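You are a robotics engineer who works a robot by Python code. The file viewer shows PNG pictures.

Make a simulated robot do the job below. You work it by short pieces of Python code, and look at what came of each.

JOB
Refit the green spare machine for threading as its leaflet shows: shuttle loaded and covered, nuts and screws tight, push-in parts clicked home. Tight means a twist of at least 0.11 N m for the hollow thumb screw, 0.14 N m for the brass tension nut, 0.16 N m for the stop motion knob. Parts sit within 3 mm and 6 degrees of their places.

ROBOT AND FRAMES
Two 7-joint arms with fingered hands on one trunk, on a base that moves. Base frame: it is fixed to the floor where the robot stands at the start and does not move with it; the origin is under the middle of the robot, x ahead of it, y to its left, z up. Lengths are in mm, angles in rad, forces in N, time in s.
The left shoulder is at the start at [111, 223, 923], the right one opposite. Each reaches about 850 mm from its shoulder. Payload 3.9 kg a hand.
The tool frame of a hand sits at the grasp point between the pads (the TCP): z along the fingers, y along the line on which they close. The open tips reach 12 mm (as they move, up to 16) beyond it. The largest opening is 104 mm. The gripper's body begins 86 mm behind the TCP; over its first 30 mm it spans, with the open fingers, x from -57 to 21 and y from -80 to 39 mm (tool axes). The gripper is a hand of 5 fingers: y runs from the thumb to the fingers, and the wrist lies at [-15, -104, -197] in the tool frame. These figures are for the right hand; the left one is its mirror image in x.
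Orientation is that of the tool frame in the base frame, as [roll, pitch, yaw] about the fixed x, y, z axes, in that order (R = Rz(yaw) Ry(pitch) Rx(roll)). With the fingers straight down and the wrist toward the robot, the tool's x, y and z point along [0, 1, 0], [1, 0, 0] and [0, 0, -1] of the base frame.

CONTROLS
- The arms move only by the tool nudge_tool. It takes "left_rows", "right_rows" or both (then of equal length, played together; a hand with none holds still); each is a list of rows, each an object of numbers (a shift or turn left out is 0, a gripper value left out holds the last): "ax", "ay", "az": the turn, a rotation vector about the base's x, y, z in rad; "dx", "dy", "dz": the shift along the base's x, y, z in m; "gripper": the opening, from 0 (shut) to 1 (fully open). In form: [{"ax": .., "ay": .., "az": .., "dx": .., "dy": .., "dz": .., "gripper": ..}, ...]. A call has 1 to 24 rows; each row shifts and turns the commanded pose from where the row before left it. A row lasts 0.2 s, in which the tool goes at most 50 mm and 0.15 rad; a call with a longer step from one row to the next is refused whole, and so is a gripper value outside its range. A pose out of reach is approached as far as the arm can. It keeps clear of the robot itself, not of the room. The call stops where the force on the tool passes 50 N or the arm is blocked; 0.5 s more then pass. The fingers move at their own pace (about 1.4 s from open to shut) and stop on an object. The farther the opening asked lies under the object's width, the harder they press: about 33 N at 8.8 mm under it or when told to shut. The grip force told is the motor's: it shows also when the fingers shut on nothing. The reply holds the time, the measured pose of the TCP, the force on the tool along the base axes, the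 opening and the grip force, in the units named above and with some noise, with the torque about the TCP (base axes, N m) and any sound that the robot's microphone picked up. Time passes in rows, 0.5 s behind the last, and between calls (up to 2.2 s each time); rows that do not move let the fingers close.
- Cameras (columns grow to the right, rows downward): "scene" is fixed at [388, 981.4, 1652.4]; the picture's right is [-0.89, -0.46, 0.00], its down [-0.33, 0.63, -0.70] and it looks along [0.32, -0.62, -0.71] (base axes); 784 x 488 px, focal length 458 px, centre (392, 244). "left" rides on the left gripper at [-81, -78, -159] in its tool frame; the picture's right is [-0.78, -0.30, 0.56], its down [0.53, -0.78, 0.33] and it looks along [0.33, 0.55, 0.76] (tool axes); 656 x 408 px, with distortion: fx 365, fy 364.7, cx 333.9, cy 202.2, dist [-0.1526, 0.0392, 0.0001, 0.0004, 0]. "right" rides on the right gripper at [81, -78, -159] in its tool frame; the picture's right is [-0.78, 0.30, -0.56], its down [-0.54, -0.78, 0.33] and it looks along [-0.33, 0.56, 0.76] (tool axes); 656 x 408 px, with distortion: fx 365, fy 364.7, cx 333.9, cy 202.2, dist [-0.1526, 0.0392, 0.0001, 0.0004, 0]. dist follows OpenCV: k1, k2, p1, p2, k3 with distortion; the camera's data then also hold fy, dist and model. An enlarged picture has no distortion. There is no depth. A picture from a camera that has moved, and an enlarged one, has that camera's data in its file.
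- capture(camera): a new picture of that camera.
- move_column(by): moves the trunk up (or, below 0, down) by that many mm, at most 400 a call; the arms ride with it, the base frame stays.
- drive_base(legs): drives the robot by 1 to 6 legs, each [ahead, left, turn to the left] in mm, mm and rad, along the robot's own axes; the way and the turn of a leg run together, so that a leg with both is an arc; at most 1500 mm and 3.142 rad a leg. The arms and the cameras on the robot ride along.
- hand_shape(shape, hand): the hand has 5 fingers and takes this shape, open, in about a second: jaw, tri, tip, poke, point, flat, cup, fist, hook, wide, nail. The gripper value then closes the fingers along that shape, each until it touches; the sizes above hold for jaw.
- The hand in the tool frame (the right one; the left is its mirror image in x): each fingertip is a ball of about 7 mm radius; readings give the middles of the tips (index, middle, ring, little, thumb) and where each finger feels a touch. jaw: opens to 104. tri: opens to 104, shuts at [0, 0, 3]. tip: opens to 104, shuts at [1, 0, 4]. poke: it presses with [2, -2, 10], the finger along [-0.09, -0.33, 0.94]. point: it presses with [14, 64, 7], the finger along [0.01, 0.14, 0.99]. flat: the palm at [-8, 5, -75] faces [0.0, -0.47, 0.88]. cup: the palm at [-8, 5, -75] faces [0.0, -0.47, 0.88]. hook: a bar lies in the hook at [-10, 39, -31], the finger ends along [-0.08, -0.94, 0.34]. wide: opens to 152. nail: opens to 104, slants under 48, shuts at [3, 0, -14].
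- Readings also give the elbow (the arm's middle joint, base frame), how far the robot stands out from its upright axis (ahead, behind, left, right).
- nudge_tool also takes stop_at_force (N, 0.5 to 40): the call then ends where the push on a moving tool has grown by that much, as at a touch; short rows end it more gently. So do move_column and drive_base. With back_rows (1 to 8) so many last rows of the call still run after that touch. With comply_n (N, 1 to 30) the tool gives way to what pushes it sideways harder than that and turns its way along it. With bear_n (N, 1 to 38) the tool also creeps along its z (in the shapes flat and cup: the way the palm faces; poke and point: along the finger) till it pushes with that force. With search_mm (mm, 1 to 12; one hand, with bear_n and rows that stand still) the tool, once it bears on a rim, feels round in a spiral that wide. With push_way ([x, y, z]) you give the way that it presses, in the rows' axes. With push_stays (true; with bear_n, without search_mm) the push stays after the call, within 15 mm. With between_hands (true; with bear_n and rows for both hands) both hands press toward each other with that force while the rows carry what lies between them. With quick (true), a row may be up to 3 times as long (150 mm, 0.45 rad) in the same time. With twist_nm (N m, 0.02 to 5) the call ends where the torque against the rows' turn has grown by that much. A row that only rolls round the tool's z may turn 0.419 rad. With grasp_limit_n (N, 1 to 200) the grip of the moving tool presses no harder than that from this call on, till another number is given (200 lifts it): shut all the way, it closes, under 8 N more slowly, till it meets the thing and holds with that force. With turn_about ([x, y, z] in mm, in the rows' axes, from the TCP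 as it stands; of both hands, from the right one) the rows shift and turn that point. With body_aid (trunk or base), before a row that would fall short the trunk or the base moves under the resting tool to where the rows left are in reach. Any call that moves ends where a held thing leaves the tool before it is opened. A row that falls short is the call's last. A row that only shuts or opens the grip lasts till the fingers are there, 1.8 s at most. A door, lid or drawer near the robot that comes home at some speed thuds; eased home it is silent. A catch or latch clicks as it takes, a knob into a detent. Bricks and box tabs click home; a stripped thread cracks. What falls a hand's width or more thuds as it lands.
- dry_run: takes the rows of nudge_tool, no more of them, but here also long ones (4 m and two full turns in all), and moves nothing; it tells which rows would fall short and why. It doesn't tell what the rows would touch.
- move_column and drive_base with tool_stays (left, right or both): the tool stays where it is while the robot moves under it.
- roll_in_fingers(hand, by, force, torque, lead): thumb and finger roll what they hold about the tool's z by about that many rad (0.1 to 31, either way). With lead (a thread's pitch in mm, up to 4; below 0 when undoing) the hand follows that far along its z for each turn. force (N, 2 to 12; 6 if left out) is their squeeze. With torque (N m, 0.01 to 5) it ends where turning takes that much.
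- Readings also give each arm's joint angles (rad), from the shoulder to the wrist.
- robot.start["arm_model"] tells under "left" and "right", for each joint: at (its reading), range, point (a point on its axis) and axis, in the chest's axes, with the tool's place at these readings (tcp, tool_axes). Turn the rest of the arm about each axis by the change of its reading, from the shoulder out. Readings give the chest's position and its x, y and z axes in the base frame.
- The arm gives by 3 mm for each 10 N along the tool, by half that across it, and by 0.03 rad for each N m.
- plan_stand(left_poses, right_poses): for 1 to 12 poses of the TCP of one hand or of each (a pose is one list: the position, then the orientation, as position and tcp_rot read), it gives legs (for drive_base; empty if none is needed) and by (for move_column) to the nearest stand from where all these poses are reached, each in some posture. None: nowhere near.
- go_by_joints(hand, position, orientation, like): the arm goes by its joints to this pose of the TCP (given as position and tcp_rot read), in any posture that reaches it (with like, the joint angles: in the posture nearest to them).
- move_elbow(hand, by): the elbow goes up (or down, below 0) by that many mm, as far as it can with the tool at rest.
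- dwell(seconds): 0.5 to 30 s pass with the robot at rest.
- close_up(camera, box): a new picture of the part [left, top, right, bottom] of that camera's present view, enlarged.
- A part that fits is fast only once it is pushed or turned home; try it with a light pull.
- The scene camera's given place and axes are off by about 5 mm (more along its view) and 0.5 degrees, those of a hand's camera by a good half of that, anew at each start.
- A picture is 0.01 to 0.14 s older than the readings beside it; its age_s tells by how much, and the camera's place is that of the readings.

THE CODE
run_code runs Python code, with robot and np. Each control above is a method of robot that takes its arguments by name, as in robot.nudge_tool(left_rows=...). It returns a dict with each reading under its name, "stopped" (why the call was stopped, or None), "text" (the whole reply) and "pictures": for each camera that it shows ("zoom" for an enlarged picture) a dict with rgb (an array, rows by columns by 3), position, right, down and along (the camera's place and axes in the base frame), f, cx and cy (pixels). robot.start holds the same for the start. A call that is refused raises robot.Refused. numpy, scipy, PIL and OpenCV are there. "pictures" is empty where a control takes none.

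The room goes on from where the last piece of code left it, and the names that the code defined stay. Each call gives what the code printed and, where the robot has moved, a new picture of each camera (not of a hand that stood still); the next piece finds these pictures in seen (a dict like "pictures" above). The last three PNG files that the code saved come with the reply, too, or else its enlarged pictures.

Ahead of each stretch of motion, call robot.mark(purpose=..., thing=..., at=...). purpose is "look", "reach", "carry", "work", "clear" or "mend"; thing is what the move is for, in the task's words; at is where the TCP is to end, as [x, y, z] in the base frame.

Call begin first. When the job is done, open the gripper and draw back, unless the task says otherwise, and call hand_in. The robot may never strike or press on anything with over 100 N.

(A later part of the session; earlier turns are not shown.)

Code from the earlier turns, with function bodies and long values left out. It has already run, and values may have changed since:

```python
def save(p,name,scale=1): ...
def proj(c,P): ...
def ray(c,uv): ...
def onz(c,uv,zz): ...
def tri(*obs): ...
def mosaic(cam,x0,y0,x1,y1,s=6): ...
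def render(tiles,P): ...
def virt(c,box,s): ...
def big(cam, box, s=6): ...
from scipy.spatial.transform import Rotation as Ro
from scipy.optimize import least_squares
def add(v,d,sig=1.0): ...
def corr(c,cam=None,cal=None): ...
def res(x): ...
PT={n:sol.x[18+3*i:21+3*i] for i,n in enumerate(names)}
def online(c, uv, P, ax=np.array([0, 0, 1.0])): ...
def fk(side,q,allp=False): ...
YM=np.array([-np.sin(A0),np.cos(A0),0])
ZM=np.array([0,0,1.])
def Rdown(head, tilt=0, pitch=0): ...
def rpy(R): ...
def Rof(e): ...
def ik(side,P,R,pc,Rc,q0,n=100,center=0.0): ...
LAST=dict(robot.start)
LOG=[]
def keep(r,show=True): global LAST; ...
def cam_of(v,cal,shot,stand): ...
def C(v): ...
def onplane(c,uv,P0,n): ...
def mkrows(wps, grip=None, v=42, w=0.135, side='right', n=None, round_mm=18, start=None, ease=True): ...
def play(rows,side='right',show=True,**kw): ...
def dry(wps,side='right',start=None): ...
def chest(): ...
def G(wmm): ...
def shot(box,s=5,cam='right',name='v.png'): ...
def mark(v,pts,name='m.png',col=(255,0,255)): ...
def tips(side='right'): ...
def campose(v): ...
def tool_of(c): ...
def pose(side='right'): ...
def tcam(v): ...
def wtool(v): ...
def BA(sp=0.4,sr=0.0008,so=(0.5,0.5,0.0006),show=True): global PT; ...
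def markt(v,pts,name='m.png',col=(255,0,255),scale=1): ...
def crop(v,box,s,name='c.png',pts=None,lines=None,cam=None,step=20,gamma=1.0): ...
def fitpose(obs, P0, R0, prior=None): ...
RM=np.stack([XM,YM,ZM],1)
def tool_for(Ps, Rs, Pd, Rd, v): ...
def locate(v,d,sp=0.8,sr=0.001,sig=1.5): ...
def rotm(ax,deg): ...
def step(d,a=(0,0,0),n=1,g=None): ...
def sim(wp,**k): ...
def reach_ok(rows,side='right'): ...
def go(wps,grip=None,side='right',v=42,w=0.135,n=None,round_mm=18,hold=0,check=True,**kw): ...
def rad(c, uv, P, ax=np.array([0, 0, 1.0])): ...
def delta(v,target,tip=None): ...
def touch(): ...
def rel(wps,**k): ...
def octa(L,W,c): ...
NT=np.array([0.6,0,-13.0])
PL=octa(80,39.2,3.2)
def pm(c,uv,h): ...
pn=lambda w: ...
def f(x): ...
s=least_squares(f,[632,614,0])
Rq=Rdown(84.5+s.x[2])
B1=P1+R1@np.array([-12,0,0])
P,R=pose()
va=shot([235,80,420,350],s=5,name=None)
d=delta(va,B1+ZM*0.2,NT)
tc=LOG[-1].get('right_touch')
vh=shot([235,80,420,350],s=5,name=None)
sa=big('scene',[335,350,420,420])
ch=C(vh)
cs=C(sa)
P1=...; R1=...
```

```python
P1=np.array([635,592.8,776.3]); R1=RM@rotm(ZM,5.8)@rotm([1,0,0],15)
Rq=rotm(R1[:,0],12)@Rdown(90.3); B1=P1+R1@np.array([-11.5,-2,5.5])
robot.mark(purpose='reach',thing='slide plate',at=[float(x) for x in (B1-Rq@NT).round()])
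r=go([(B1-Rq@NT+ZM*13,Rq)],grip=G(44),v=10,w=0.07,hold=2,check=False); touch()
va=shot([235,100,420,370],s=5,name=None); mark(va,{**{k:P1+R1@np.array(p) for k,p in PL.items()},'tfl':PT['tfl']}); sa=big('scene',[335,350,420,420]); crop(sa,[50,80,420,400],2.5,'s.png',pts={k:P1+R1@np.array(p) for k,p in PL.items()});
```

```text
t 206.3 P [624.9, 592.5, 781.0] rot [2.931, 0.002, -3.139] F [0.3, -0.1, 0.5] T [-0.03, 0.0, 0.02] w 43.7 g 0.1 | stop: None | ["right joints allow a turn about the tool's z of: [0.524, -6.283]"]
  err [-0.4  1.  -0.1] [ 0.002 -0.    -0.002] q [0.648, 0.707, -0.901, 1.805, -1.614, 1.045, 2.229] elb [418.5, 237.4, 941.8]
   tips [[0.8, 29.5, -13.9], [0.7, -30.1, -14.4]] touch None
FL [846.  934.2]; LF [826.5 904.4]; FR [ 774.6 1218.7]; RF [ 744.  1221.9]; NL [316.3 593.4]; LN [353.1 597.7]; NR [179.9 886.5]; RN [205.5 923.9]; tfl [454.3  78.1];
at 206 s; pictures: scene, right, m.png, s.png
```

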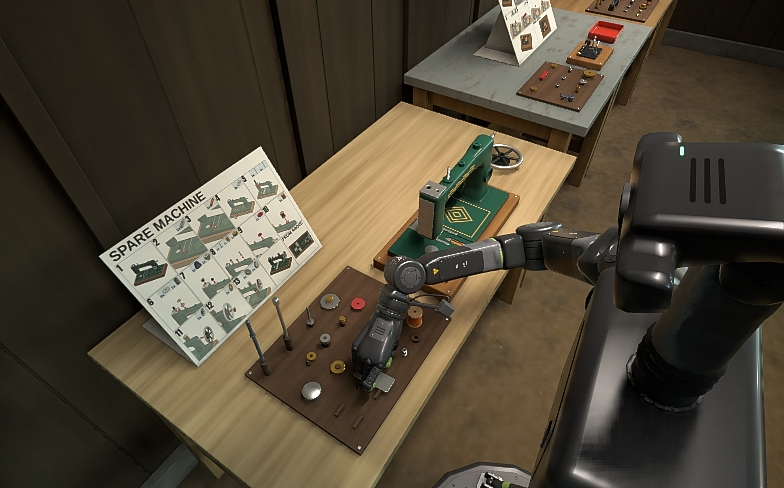

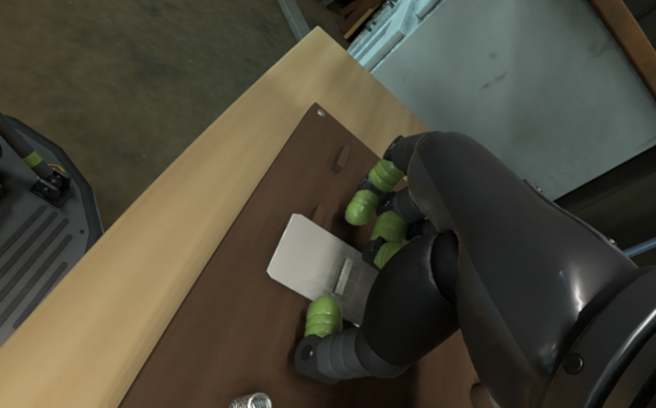

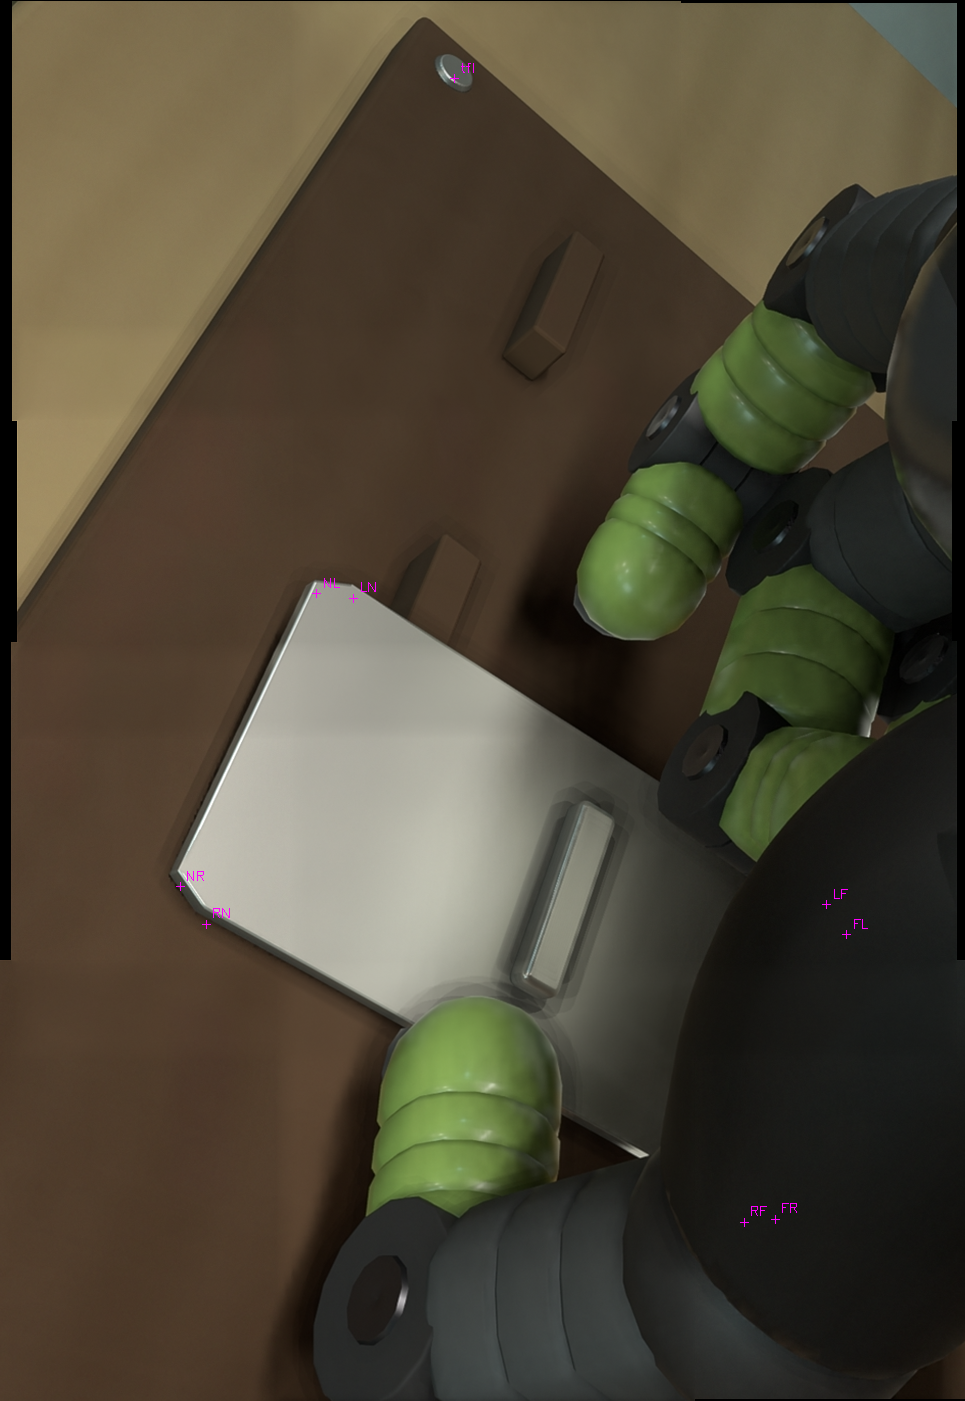

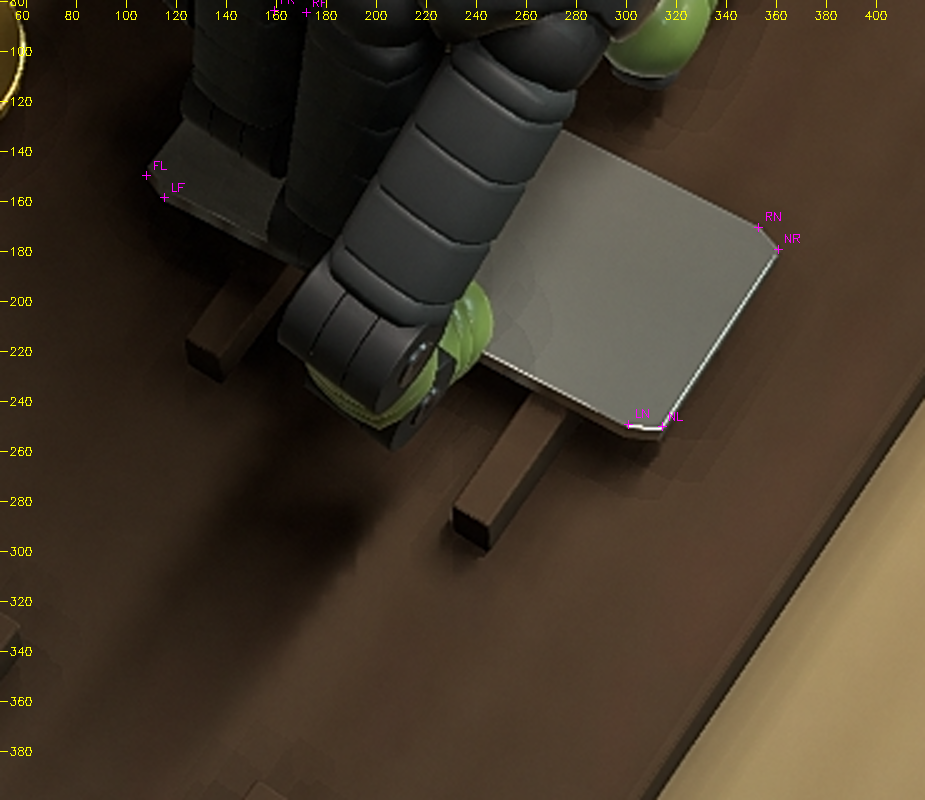

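```python
import inspect
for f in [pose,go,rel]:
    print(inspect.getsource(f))
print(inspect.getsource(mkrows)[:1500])
for k in PL: PT['q2'+k]=P1+R1@np.array(PL[k],float)
print(va['rgb'].shape, va['shot'], [k for k in PT if k.startswith('t')])
locate(va,{'tfl':(455,71),'q2NL':(316,581),'q2LN':(353,586),'q2NR':(179,871),'q2RN':(205,905)})
d=delta(va,B1,NT); print(d)
mark(va,{k:PT['q2'+k] for k in PL})
```

```text
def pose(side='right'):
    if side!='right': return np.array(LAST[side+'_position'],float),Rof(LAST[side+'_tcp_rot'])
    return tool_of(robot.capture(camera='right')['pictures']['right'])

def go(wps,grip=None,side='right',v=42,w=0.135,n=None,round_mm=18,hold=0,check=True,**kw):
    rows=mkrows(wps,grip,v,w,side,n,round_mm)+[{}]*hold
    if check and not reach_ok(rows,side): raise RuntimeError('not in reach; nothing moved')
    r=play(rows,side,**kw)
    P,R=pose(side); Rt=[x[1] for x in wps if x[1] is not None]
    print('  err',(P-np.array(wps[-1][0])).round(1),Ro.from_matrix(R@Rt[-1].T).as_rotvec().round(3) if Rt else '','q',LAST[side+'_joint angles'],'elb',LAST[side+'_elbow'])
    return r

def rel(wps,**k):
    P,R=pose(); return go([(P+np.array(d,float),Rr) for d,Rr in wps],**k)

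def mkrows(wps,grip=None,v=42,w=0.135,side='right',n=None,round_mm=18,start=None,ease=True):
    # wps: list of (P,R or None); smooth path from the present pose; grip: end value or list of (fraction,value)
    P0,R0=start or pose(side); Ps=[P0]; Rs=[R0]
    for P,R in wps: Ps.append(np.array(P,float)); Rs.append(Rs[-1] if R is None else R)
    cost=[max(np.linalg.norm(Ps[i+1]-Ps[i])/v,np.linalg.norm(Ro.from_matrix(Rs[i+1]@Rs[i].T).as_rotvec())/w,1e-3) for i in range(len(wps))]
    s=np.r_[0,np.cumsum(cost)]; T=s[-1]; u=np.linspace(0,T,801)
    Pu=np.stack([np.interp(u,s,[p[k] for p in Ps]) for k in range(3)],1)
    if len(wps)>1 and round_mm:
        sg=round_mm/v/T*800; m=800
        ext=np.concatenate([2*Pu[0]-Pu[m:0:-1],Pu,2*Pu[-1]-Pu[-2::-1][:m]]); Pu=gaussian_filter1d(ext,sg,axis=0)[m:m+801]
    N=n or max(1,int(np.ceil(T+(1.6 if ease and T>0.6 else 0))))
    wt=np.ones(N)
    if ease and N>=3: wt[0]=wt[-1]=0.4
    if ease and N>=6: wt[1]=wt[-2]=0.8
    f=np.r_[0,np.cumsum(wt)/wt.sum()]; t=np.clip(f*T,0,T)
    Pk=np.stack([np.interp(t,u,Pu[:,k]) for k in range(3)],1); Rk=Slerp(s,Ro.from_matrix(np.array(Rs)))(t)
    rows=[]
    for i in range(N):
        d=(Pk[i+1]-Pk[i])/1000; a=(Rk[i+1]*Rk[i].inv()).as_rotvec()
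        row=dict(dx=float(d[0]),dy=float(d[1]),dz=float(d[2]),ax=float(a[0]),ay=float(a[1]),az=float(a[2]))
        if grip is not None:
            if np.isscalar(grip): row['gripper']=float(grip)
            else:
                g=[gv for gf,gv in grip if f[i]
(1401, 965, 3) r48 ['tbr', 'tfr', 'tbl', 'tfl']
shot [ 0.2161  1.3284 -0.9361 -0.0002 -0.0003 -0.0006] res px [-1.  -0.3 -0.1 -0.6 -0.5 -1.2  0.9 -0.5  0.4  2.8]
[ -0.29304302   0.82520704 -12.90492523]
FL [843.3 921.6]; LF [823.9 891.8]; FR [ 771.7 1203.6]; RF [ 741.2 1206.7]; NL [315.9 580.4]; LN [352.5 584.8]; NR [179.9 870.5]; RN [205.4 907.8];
at 206 s; pictures: m.png
```

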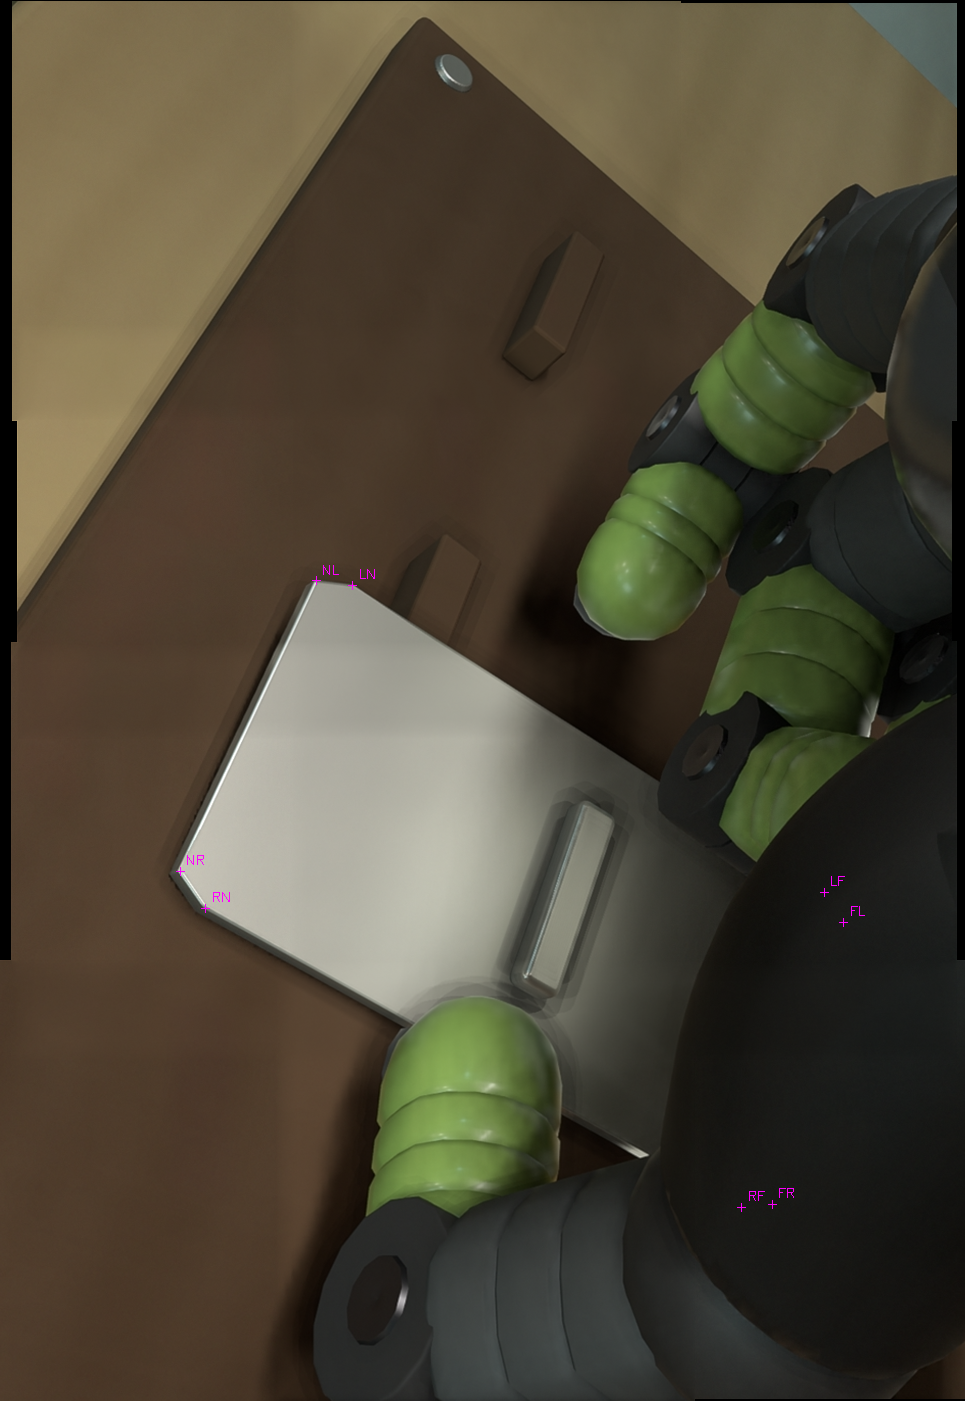

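```python
print(LAST['right_fingertips'], LAST['right_grip_width'])
Pw,Rw=wtool(va)
t=np.array(LAST['right_fingertips'],float)
for i,n in [(0,'ix'),(1,'mi'),(4,'th')]:
    p=Pw+d+Rw@t[i]; print(n,p.round(1),'in plate',(R1.T@(p-P1)).round(1))
for L in LOG[-14:]:
    print(L.get('clock'),L.get('right_position'),L.get('right_grip_width'),L.get('right_gripper_force'),L.get('right_wrist_force'),[L['right_fingertips'][i] for i in (0,4)],L.get('right_touch'))
```

```text
[[0.8, 29.5, -13.9], [-8.7, -3.8, -47.0], [-24.9, -6.4, -55.7], [-35.6, -8.2, -62.0], [0.7, -30.1, -14.4]] 43.7
ix [623.2 618.  788.2] in plate [-11.7  27.5   4.9]
mi [632.8 578.6 813.5] in plate [-2.2 -4.1 39.7]
th [623.5 559.7 776.2] in plate [-11.6 -32.    8.4]
171.2 [620.6, 588.5, 772.9] 46.9 0.0 [-0.4, -1.0, 4.1] [[0.7, 30.2, -15.0], [0.9, -32.1, -14.1]] [[4.8, 27.2, -7.2], None, None, None, None]
174.0 [621.6, 602.1, 771.3] 18.2 0.1 [-0.9, -2.3, 5.4] [[3.1, 14.5, -14.4], [2.0, -15.0, -16.7]] [[5.5, 13.3, -8.3], None, None, None, [2.0, -16.2, -8.1]]
175.6 [621.4, 597.0, 780.7] 48.8 0.1 [-0.3, 0.4, 0.9] [[1.0, 30.7, -13.8], [0.5, -32.6, -14.6]] None
177.8 [622.7, 600.1, 765.3] 47.8 0.0 [0.4, 0.1, 1.8] [[1.0, 30.7, -13.8], [0.5, -32.6, -14.6]] [None, None, None, None, [-2.4, -27.6, -6.4]]
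180.7 [622.8, 600.2, 765.0] 19.4 6.2 [1.4, -1.4, 4.6] [[2.7, 15.2, -14.0], [3.6, -19.2, -15.3]] [[3.8, 14.5, -17.0], [-10.6, 20.7, -23.7], None, None, [-0.7, -17.0, -6.8]]
182.5 [621.8, 607.5, 778.8] 17.3 6.1 [0.2, -0.3, -0.5] [[3.1, 13.8, -13.6], [3.4, -18.3, -14.8]] [[1.6, 11.5, -19.6], [-9.2, 22.8, -23.0], None, None, [0.6, -11.3, -8.7]]
184.4 [622.2, 608.3, 773.8] 13.9 4.5 [1.0, 0.0, -0.4] [[3.2, 13.6, -13.0], [2.8, -16.0, -15.3]] [[2.5, 12.7, -17.5], [-10.0, 25.1, -22.9], None, None, [1.5, -9.5, -9.2]]
186.8 [622.2, 608.3, 774.1] 50.1 0.2 [0.0, 0.9, 0.8] [[0.0, 32.6, -11.9], [0.3, -32.9, -13.2]] [[1.2, 32.0, -11.3], None, None, None, None]
189.0 [620.2, 586.4, 795.1] 90.1 0.1 [-0.2, -0.1, 0.4] [[0.5, 58.5, 1.7], [-0.1, -58.9, 0.9]] None
199.3 [626.2, 609.4, 781.0] 44.5 0.0 [-0.1, 0.0, 0.1] [[0.7, 27.0, -13.6], [0.8, -27.5, -12.9]] None
200.9 [624.2, 612.8, 765.8] 47.7 0.1 [0.1, -0.4, 0.3] [[1.3, 31.3, -14.5], [1.5, -31.9, -13.9]] None
202.4 [624.5, 613.2, 768.3] 33.7 8.9 [0.9, -1.6, 3.5] [[2.2, 23.2, -15.0], [2.3, -24.5, -14.9]] [[1.8, 17.8, -14.4], None, None, None, [3.4, -20.7, -10.1]]
203.7 [624.8, 611.9, 788.5] 27.5 7.7 [0.8, 0.1, -0.9] [[3.1, 18.1, -15.5], [2.5, -21.7, -16.0]] None
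206.3 [624.9, 592.5, 781.0] 43.7 0.1 [0.3, -0.1, 0.5] [[0.8, 29.5, -13.9], [0.7, -30.1, -14.4]] None
at 206 s; pictures: none, as the robot has not moved
```

```python
robot.mark(purpose='reach',thing='second slide plate',at=[624.5,596,767])
dd=d+np.array([0,2.8,0.0])
r=play(step([dd[0],dd[1],-8],n=2)+step([0,0,-8],n=4),stop_at_force=3.5); touch()
va2=shot((200,60,400,330),4,name='va2.png')
```

```text
t 208.0 P [625.0, 596.3, 770.0] rot [2.933, 0.002, -3.139] F [-0.1, -0.3, -0.1] T [0.02, 0.02, -0.04] w 44.1 g 0.2 | stop: stopped in row 6 (right hand): the force on the tool changed by as much as was asked; the commanded pose now lies on the row's line, as far along as the tool got | ["right joints allow a turn about the tool's z of: [1.047, -4.712]", "stopped in row 6 (right hand): the force on the tool changed by as much as was asked; the commanded pose now lies on the row's line, as far along as the tool got"]
   tips [[0.8, 29.5, -13.9], [0.7, -30.1, -14.4]] touch [None, None, None, None, [-3.2, -33.1, -7.1]]
at 208 s; pictures: scene, right, va2.png
```

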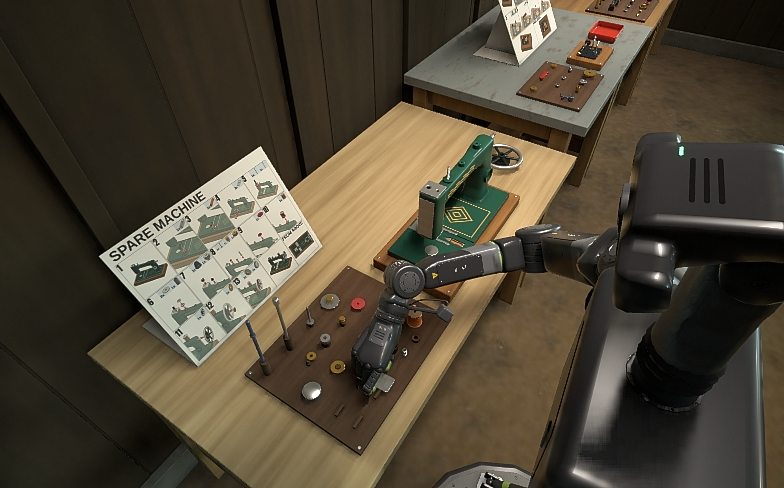

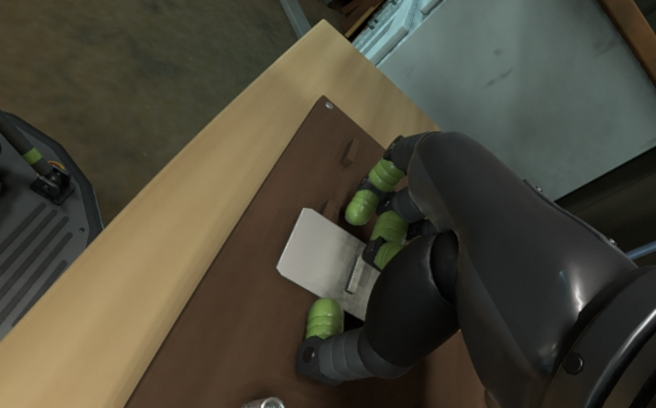

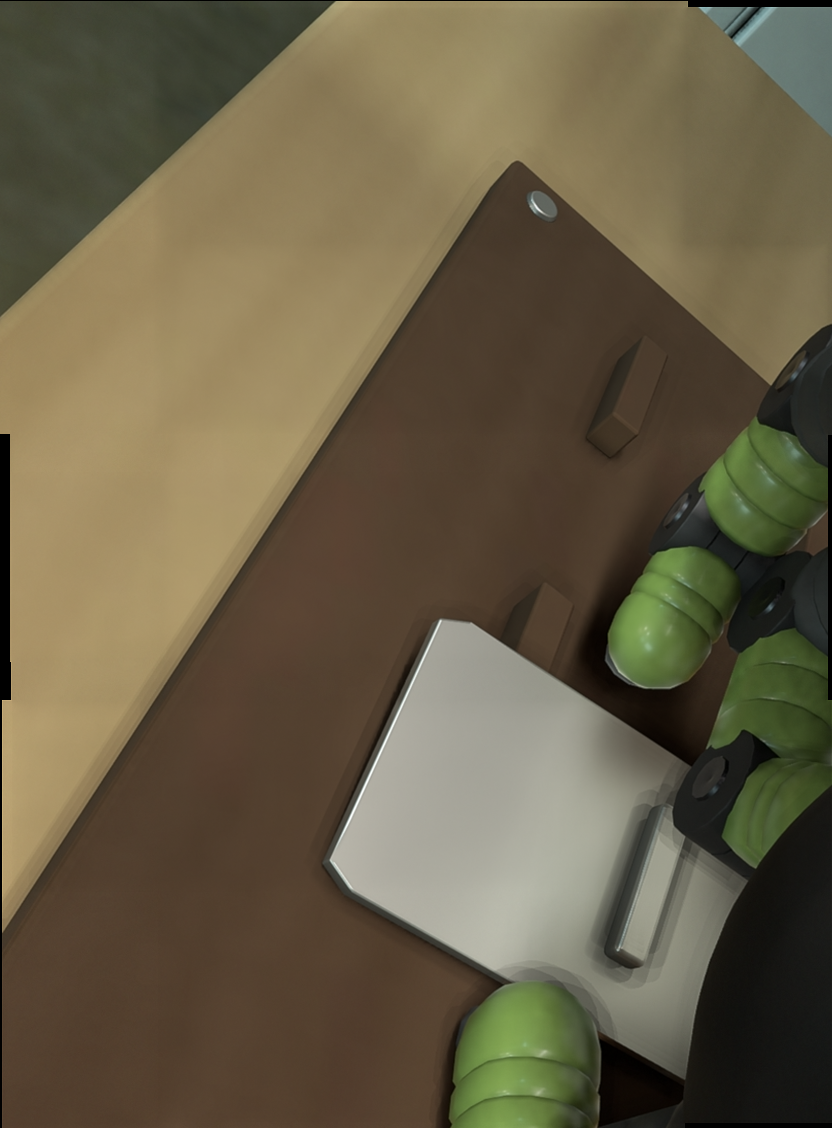

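```python
r=play([{}]*2+[{'gripper':0.0}]+[{}]*2,grasp_limit_n=5,bear_n=3.5); touch()
va3=shot((200,60,400,330),4,name='va3.png')
```

```text
t 210.1 P [625.0, 594.5, 768.7] rot [2.933, 0.004, -3.139] F [0.3, -2.1, 2.9] T [-0.02, -0.03, -0.05] w 34.1 g 4.7 | stop: None | ["right joints allow a turn about the tool's z of: [1.047, -4.712]"]
   tips [[2.3, 22.4, -13.8], [2.2, -26.7, -15.1]] touch [[-0.3, 18.0, -8.6], None, None, None, [-2.4, -21.1, -7.2]]
at 210 s; pictures: scene, right, va3.png
```

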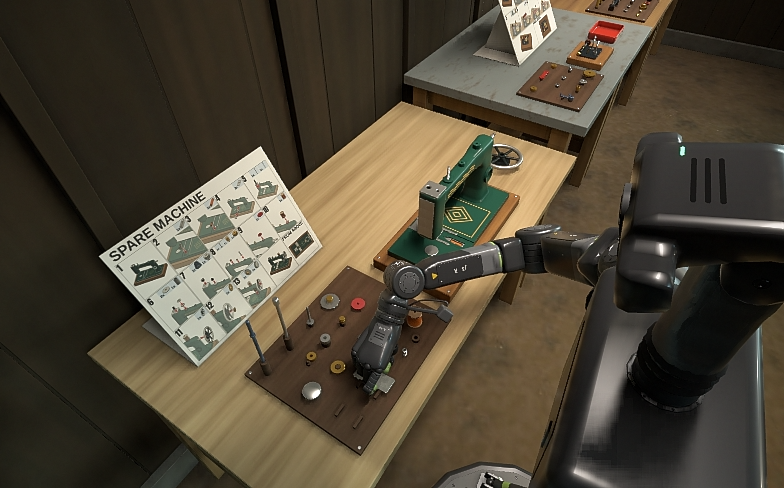

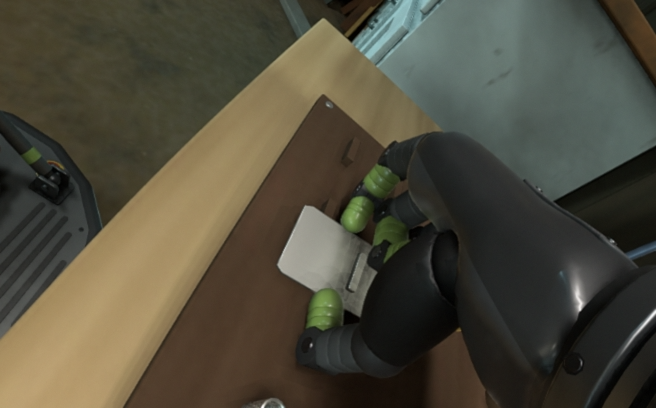

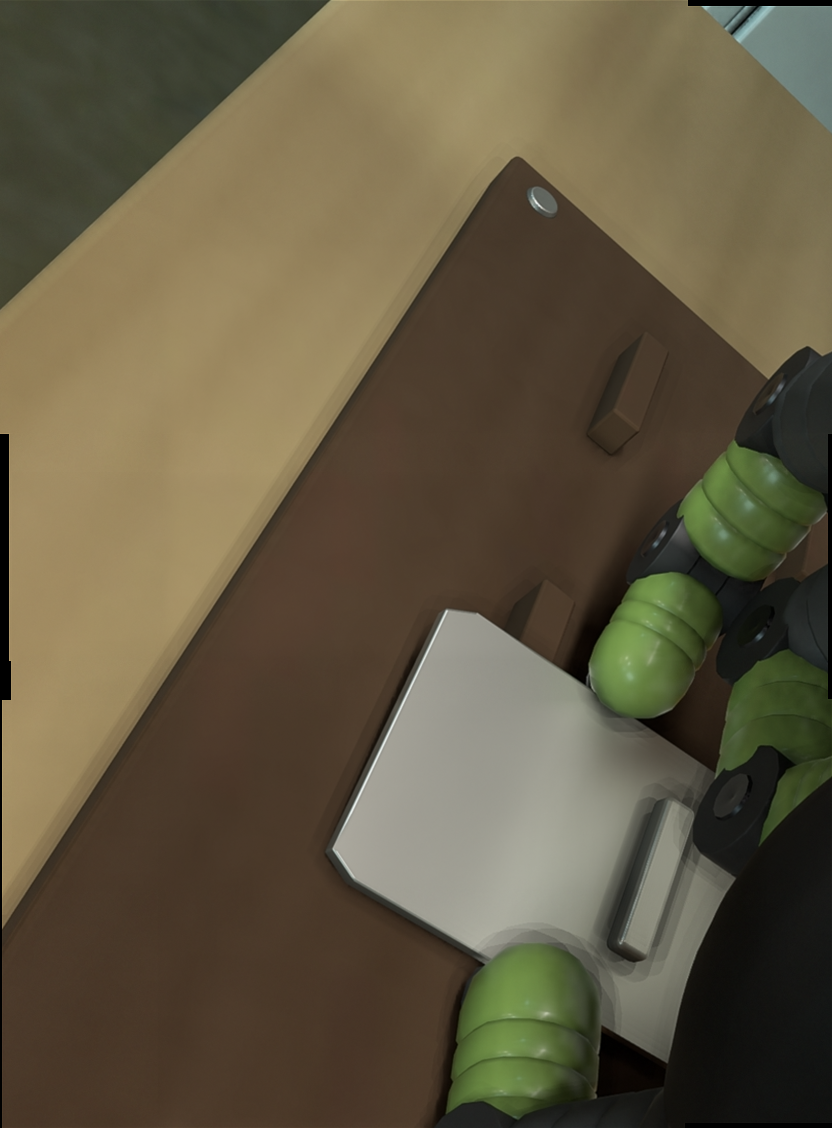

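```python
robot.mark(purpose='carry',thing='second slide plate',at=[571,187,814])
r=play(step([0,0,2],n=1)+step([0,0,9],n=2)); touch()
va4=shot((200,60,400,330),4,name='va4.png')
```

```text
t 211.1 P [624.7, 596.2, 780.9] rot [2.933, 0.002, -3.139] F [0.0, 0.2, 0.4] T [0.04, 0.0, 0.01] w 33.5 g 5.1 | stop: None | ["right joints allow a turn about the tool's z of: [0.524, -6.283]"]
   tips [[1.9, 24.5, -14.0], [2.2, -26.7, -15.1]] touch [[-1.1, 19.0, -8.4], None, None, None, [-2.1, -20.2, -6.9]]
at 211 s; pictures: scene, right, va4.png
```

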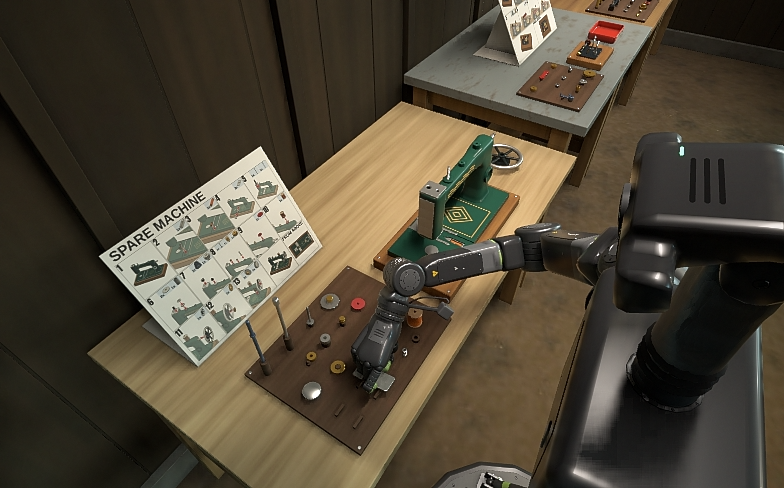

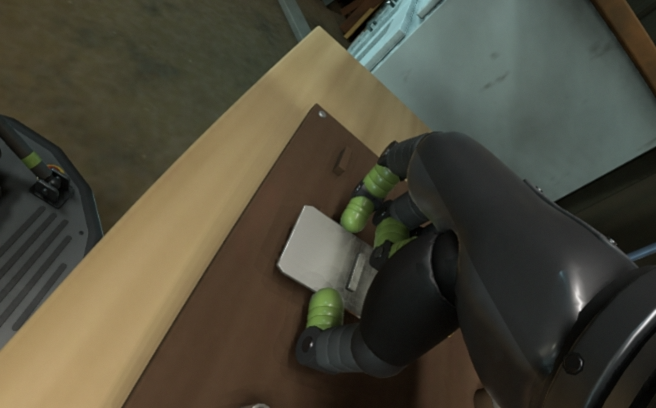

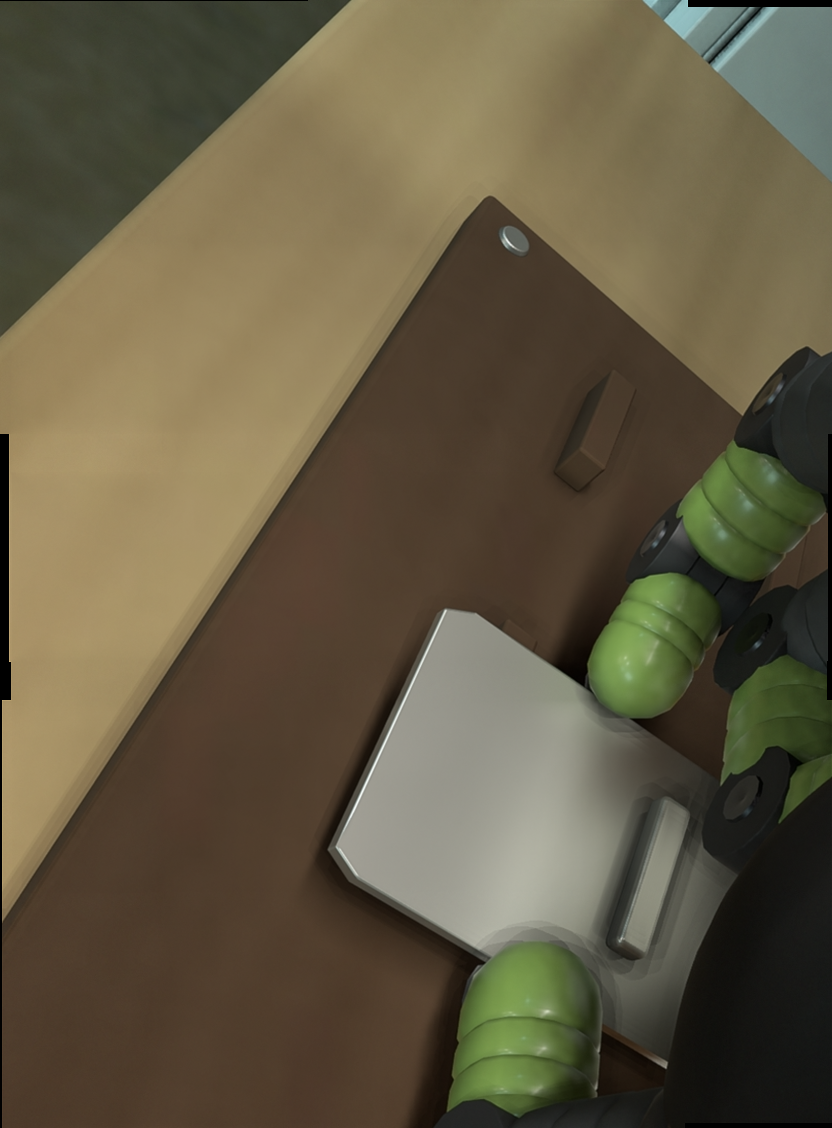

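```python
for L in LOG[-60:-17]:
    if 'right_fingertips' in L: print(L.get('clock'),L.get('right_position'),L.get('right_tcp_rot'),L.get('right_grip_width'),L.get('right_gripper_force'),L.get('right_wrist_force'),[L['right_fingertips'][i] for i in (0,4)],L.get('right_touch'))
```

```text
33.3 [608.3, 186.6, 821.2] [-3.099, 0.883, 3.114] 8.3 9.5 [0.0, 0.9, 2.5] [[0.7, 9.6, 4.0], [-0.3, -12.7, 2.1]] [[0.9, 6.3, 5.1], None, None, None, [-0.2, -6.8, 3.4]]
34.1 [607.2, 185.3, 820.6] [3.136, 0.883, 3.014] 8.1 8.9 [0.4, -0.3, 0.0] [[0.7, 9.6, 4.0], [-0.3, -12.7, 2.1]] [[1.2, 5.1, 3.9], None, None, None, [0.9, -7.8, 3.3]]
35.2 [609.4, 186.6, 818.6] [3.137, 0.887, 3.017] 7.7 8.7 [-1.2, -0.5, 7.2] [[0.7, 9.6, 4.0], [-0.3, -12.7, 2.1]] [[1.4, 7.5, 6.8], None, None, None, [0.7, -8.1, 4.0]]
38.0 [602.7, 186.9, 830.7] [3.138, 0.883, 3.015] 17.9 0.1 [0.1, 0.0, -0.4] [[1.5, 11.7, 3.2], [-0.1, -10.9, 2.0]] None
40.0 [595.3, 364.1, 862.1] [3.116, 0.59, 2.36] 22.3 0.0 [0.3, -0.1, -0.2] [[-0.5, 18.5, 3.8], [-0.1, -19.9, 3.0]] None
42.3 [601.7, 467.6, 819.8] [3.138, 0.004, 2.008] 22.3 0.1 [-0.2, 0.4, -0.4] [[-0.5, 18.5, 3.8], [-0.1, -19.9, 3.0]] None
43.5 [600.9, 468.8, 794.7] [3.14, 0.004, 2.008] 22.3 0.0 [-0.3, -0.8, -0.4] [[-0.5, 18.5, 3.8], [-0.1, -19.9, 3.0]] None
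45.0 [600.5, 469.3, 794.7] [3.14, 0.004, 2.008] 2.7 6.9 [0.1, 0.1, -0.7] [[1.3, 8.8, 4.0], [0.0, -10.6, 3.1]] [[0.5, 4.1, 3.5], None, None, None, [0.8, -3.6, 2.8]]
46.4 [601.3, 468.7, 851.5] [3.138, 0.004, 2.008] 2.2 7.0 [-0.7, 0.1, 0.1] [[1.1, 8.2, 3.7], [0.0, -10.6, 3.1]] [[0.8, 4.3, 3.5], None, None, None, [1.1, -4.2, 2.8]]
50.0 [613.7, 184.8, 835.8] [3.137, 0.958, 3.033] 2.3 7.0 [0.3, 0.0, -0.1] [[1.1, 8.2, 3.7], [0.0, -10.6, 3.1]] [[0.6, 4.2, 3.8], None, None, None, [1.2, -4.0, 3.9]]
51.8 [617.0, 185.8, 819.6] [3.135, 0.962, 3.07] 2.3 6.5 [-0.7, -1.2, 0.9] [[1.1, 8.2, 3.7], [0.0, -10.6, 3.1]] [[1.2, 4.8, 6.3], None, None, None, [-0.1, -3.9, 3.8]]
54.3 [608.8, 188.2, 836.8] [3.135, 0.962, 3.07] 14.1 0.1 [-0.3, 0.0, 0.0] [[1.3, 15.3, 4.7], [-0.2, -15.9, 3.8]] None
57.0 [601.7, 180.4, 821.2] [3.133, 0.958, 3.069] 0.0 6.7 [0.0, 0.7, 0.7] [[1.5, 3.3, 3.6], [-0.8, -5.9, 4.2]] None
64.6 [590.6, 215.2, 868.3] [-3.136, 0.839, 3.056] 0.0 7.3 [0.5, -1.0, -0.6] [[1.5, 3.3, 3.6], [-0.3, -8.1, 3.5]] None
65.8 [591.0, 215.6, 867.5] [-3.137, 0.84, 3.056] 94.9 0.1 [0.1, -0.9, 0.3] [[0.0, 53.9, 3.6], [1.7, -53.9, 3.0]] None
69.9 [630.4, 688.6, 811.7] [-3.138, -0.003, 3.047] 48.9 0.1 [0.0, -0.3, -0.9] [[0.4, 30.8, -13.8], [0.0, -31.6, -13.5]] None
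72.1 [628.1, 687.3, 766.1] [-3.138, -0.003, 3.047] 48.9 0.0 [-0.2, 0.5, -0.5] [[0.4, 30.8, -13.8], [0.0, -31.6, -13.5]] None
73.6 [628.7, 687.1, 769.1] [-3.139, -0.001, 3.045] 32.9 4.5 [0.3, -2.3, 5.5] [[1.8, 22.1, -13.8], [0.8, -24.7, -15.1]] [[1.8, 18.5, -10.5], None, None, None, [0.7, -21.0, -11.2]]
74.8 [628.4, 687.0, 788.4] [-3.138, -0.003, 3.045] 32.3 4.8 [0.5, -0.2, -1.7] [[1.8, 22.1, -13.8], [1.0, -23.0, -14.3]] [[-0.6, 18.4, -9.1], None, None, None, [3.6, -20.2, -9.2]]
79.0 [569.0, 191.2, 814.1] [-3.135, 0.019, 3.034] 32.2 5.6 [-0.3, 0.5, -0.1] [[1.8, 22.1, -13.8], [1.0, -23.0, -14.3]] [[-0.8, 20.0, -9.3], None, None, None, [3.6, -19.7, -8.8]]
80.7 [575.4, 187.4, 800.6] [3.135, 0.051, 3.042] 32.2 5.1 [-0.6, -0.3, 0.1] [[1.8, 22.1, -13.8], [1.0, -23.0, -14.3]] [[0.2, 19.3, -9.2], None, None, None, [3.9, -20.4, -9.6]]
81.8 [578.5, 188.3, 801.0] [3.133, 0.059, 3.043] 32.4 4.7 [-1.0, 0.5, 1.0] [[1.8, 22.1, -13.8], [2.5, -24.1, -15.5]] [[0.1, 18.3, -8.9], None, None, None, [3.6, -20.0, -10.4]]
84.1 [576.7, 189.7, 820.1] [3.131, 0.059, 3.043] 50.3 0.0 [0.4, 0.7, 0.8] [[0.8, 32.0, -12.3], [0.0, -32.6, -13.6]] None
87.2 [566.3, 187.9, 843.3] [2.541, 0.096, 1.622] 50.3 0.0 [0.4, -0.5, 0.7] [[0.8, 32.0, -12.3], [0.0, -32.6, -13.6]] None
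88.8 [566.1, 187.7, 843.8] [2.541, 0.097, 1.622] 0.2 0.1 [-0.4, -0.1, -0.3] [[1.8, 5.8, 5.1], [11.0, 0.5, -38.3]] None
92.1 [596.2, 183.7, 819.8] [2.588, 0.091, 1.629] 0.2 0.0 [-1.0, -0.3, 3.5] [[1.7, -0.3, 2.7], [5.6, -2.8, -41.0]] [[2.3, -2.4, 7.5], None, None, None, None]
96.5 [684.2, 175.9, 820.6] [2.589, 0.09, 1.625] 0.2 0.0 [0.7, 1.0, 0.7] [[2.8, -1.1, 1.5], [5.6, -2.8, -41.0]] [[3.5, -3.5, 7.1], None, None, None, None]
98.2 [698.4, 173.9, 820.4] [2.589, 0.09, 1.627] 0.2 0.0 [-1.5, -0.2, 0.1] [[2.0, 1.4, 2.2], [5.6, -2.8, -41.0]] [[2.7, 0.5, 9.1], None, None, None, None]
100.7 [585.8, 214.3, 865.9] [2.929, 0.181, 2.176] 0.2 0.0 [0.3, -0.2, 0.1] [[1.5, 0.4, 2.8], [5.6, -2.8, -41.0]] None
101.6 [585.5, 214.1, 865.7] [2.928, 0.181, 2.175] 96.9 0.1 [0.4, 0.0, -0.3] [[-0.4, 56.4, 3.2], [-0.3, -57.6, 2.2]] None
106.7 [618.2, 599.6, 794.1] [2.883, 0.001, 3.051] 48.1 0.0 [0.4, 0.1, 0.5] [[0.8, 31.6, -13.8], [1.4, -31.0, -14.2]] None
108.8 [619.6, 601.6, 773.3] [2.883, 0.001, 3.051] 48.1 0.0 [-0.9, 0.7, -0.1] [[0.8, 31.6, -13.8], [0.9, -31.8, -14.4]] None
110.2 [619.4, 601.4, 770.6] [2.885, -0.001, 3.051] 27.6 0.1 [-0.3, -0.8, 2.7] [[2.4, 21.5, -12.9], [1.4, -21.3, -15.6]] [None, None, None, None, [1.3, -20.0, -6.7]]
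111.9 [620.4, 599.1, 803.0] [-3.135, -0.004, 3.047] 20.2 0.1 [0.5, -0.6, 0.0] [[2.4, 17.5, -14.4], [2.7, -13.6, -14.7]] None
114.7 [638.4, 552.4, 800.9] [-3.078, -0.01, -3.056] 95.7 0.1 [-0.6, -0.5, -0.3] [[-0.2, 57.3, 2.7], [0.1, -58.4, 1.2]] None
124.8 [629.1, 553.8, 792.1] [-3.08, -0.008, -3.054] 97.6 0.1 [-0.2, -1.3, 2.2] [[0.4, 58.2, 2.1], [0.1, -58.4, 1.2]] [[1.3, 59.0, 8.4], None, None, None, None]
134.2 [631.3, 572.9, 790.3] [-3.076, -0.01, -3.055] 90.0 0.0 [0.0, 0.0, 0.1] [[0.4, 58.2, 2.1], [0.1, -58.4, 1.2]] None
148.7 [633.0, 621.6, 788.6] [3.04, -0.002, 3.042] 90.0 0.0 [-0.2, -0.3, -0.5] [[0.4, 58.2, 2.1], [0.1, -58.4, 1.2]] None
150.8 [632.7, 621.5, 783.4] [3.044, -0.001, 3.041] 90.4 0.1 [-0.4, 0.2, 1.5] [[0.4, 58.2, 2.1], [-0.6, -60.8, 0.6]] [None, None, None, None, [1.0, -60.4, 9.2]]
155.0 [635.7, 645.1, 785.7] [3.044, 0.0, 3.041] 86.1 0.0 [0.2, -1.4, 0.9] [[0.4, 58.2, 2.1], [1.0, -56.1, 1.0]] [None, None, None, None, [2.3, -54.1, 5.8]]
164.2 [633.9, 632.1, 785.0] [3.043, -0.001, 3.041] 88.6 0.1 [-0.6, -0.1, 0.2] [[0.4, 58.2, 2.1], [-0.1, -58.5, 0.6]] [None, None, None, None, [-0.5, -60.5, 9.1]]
167.2 [620.6, 610.8, 785.6] [3.14, 0.001, 3.051] 47.8 0.0 [0.7, -0.5, -0.3] [[1.2, 30.7, -14.0], [0.9, -32.1, -14.1]] None
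169.9 [620.1, 584.8, 772.9] [3.137, 0.0, 3.051] 47.8 0.0 [-0.3, 0.3, 1.6] [[1.2, 30.7, -14.0], [0.9, -32.1, -14.1]] [[4.0, 28.2, -6.0], None, None, None, None]
at 211 s; pictures: none, as the robot has not moved
```

```python
crop(va4,(300,580,760,1090),2,'c1.png',step=40)
crop(va3,(300,580,760,1090),2,'c2.png',step=40)
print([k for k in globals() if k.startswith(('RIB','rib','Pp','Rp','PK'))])
print({k:np.round(v,1) for k,v in PT.items()})
```

```text
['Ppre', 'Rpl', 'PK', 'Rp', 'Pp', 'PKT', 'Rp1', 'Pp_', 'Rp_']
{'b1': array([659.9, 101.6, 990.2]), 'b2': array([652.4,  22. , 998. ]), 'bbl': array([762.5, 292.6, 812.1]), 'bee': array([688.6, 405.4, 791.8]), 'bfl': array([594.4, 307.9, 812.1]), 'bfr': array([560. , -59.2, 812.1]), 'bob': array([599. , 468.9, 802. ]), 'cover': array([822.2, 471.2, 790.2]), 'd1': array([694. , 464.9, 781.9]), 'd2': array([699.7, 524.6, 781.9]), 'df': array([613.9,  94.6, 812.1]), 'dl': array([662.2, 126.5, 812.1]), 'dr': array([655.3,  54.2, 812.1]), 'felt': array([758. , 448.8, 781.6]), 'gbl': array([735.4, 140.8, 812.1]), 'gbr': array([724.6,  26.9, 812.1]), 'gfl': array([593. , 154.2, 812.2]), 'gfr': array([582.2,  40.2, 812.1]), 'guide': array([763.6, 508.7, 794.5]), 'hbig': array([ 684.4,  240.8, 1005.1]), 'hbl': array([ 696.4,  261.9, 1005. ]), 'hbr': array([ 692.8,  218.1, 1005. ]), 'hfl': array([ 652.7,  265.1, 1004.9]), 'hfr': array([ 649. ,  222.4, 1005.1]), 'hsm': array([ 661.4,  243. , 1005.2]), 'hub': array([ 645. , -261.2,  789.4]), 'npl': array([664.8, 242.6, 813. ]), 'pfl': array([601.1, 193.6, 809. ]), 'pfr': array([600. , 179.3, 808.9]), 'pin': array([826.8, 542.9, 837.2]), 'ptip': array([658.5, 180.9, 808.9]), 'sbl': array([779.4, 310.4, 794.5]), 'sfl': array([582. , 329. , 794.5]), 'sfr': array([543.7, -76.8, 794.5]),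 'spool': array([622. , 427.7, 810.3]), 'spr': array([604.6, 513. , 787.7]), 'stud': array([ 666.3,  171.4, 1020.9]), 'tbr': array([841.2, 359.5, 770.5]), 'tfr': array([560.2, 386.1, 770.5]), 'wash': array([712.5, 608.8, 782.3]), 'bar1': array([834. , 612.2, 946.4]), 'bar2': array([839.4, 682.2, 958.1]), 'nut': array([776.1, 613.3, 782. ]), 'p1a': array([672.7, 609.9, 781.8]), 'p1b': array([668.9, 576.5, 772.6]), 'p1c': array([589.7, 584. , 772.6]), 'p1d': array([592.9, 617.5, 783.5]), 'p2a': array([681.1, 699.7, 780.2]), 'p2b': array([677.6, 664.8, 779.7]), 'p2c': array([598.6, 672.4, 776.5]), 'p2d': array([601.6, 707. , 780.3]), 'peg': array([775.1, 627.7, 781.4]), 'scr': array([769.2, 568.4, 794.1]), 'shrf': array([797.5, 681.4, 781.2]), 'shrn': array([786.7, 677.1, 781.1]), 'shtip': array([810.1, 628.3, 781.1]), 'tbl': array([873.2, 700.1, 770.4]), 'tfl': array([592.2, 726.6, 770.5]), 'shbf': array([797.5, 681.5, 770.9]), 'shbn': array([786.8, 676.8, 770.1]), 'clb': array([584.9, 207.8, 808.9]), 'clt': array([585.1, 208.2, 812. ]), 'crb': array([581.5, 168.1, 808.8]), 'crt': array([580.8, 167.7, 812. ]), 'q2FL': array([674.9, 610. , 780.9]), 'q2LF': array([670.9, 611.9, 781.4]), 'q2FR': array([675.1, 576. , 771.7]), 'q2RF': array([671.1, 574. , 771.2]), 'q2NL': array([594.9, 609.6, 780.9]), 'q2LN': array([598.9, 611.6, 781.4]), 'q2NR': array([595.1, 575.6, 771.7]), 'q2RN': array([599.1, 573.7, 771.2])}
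at 211 s; pictures: c1.png, c2.png
```

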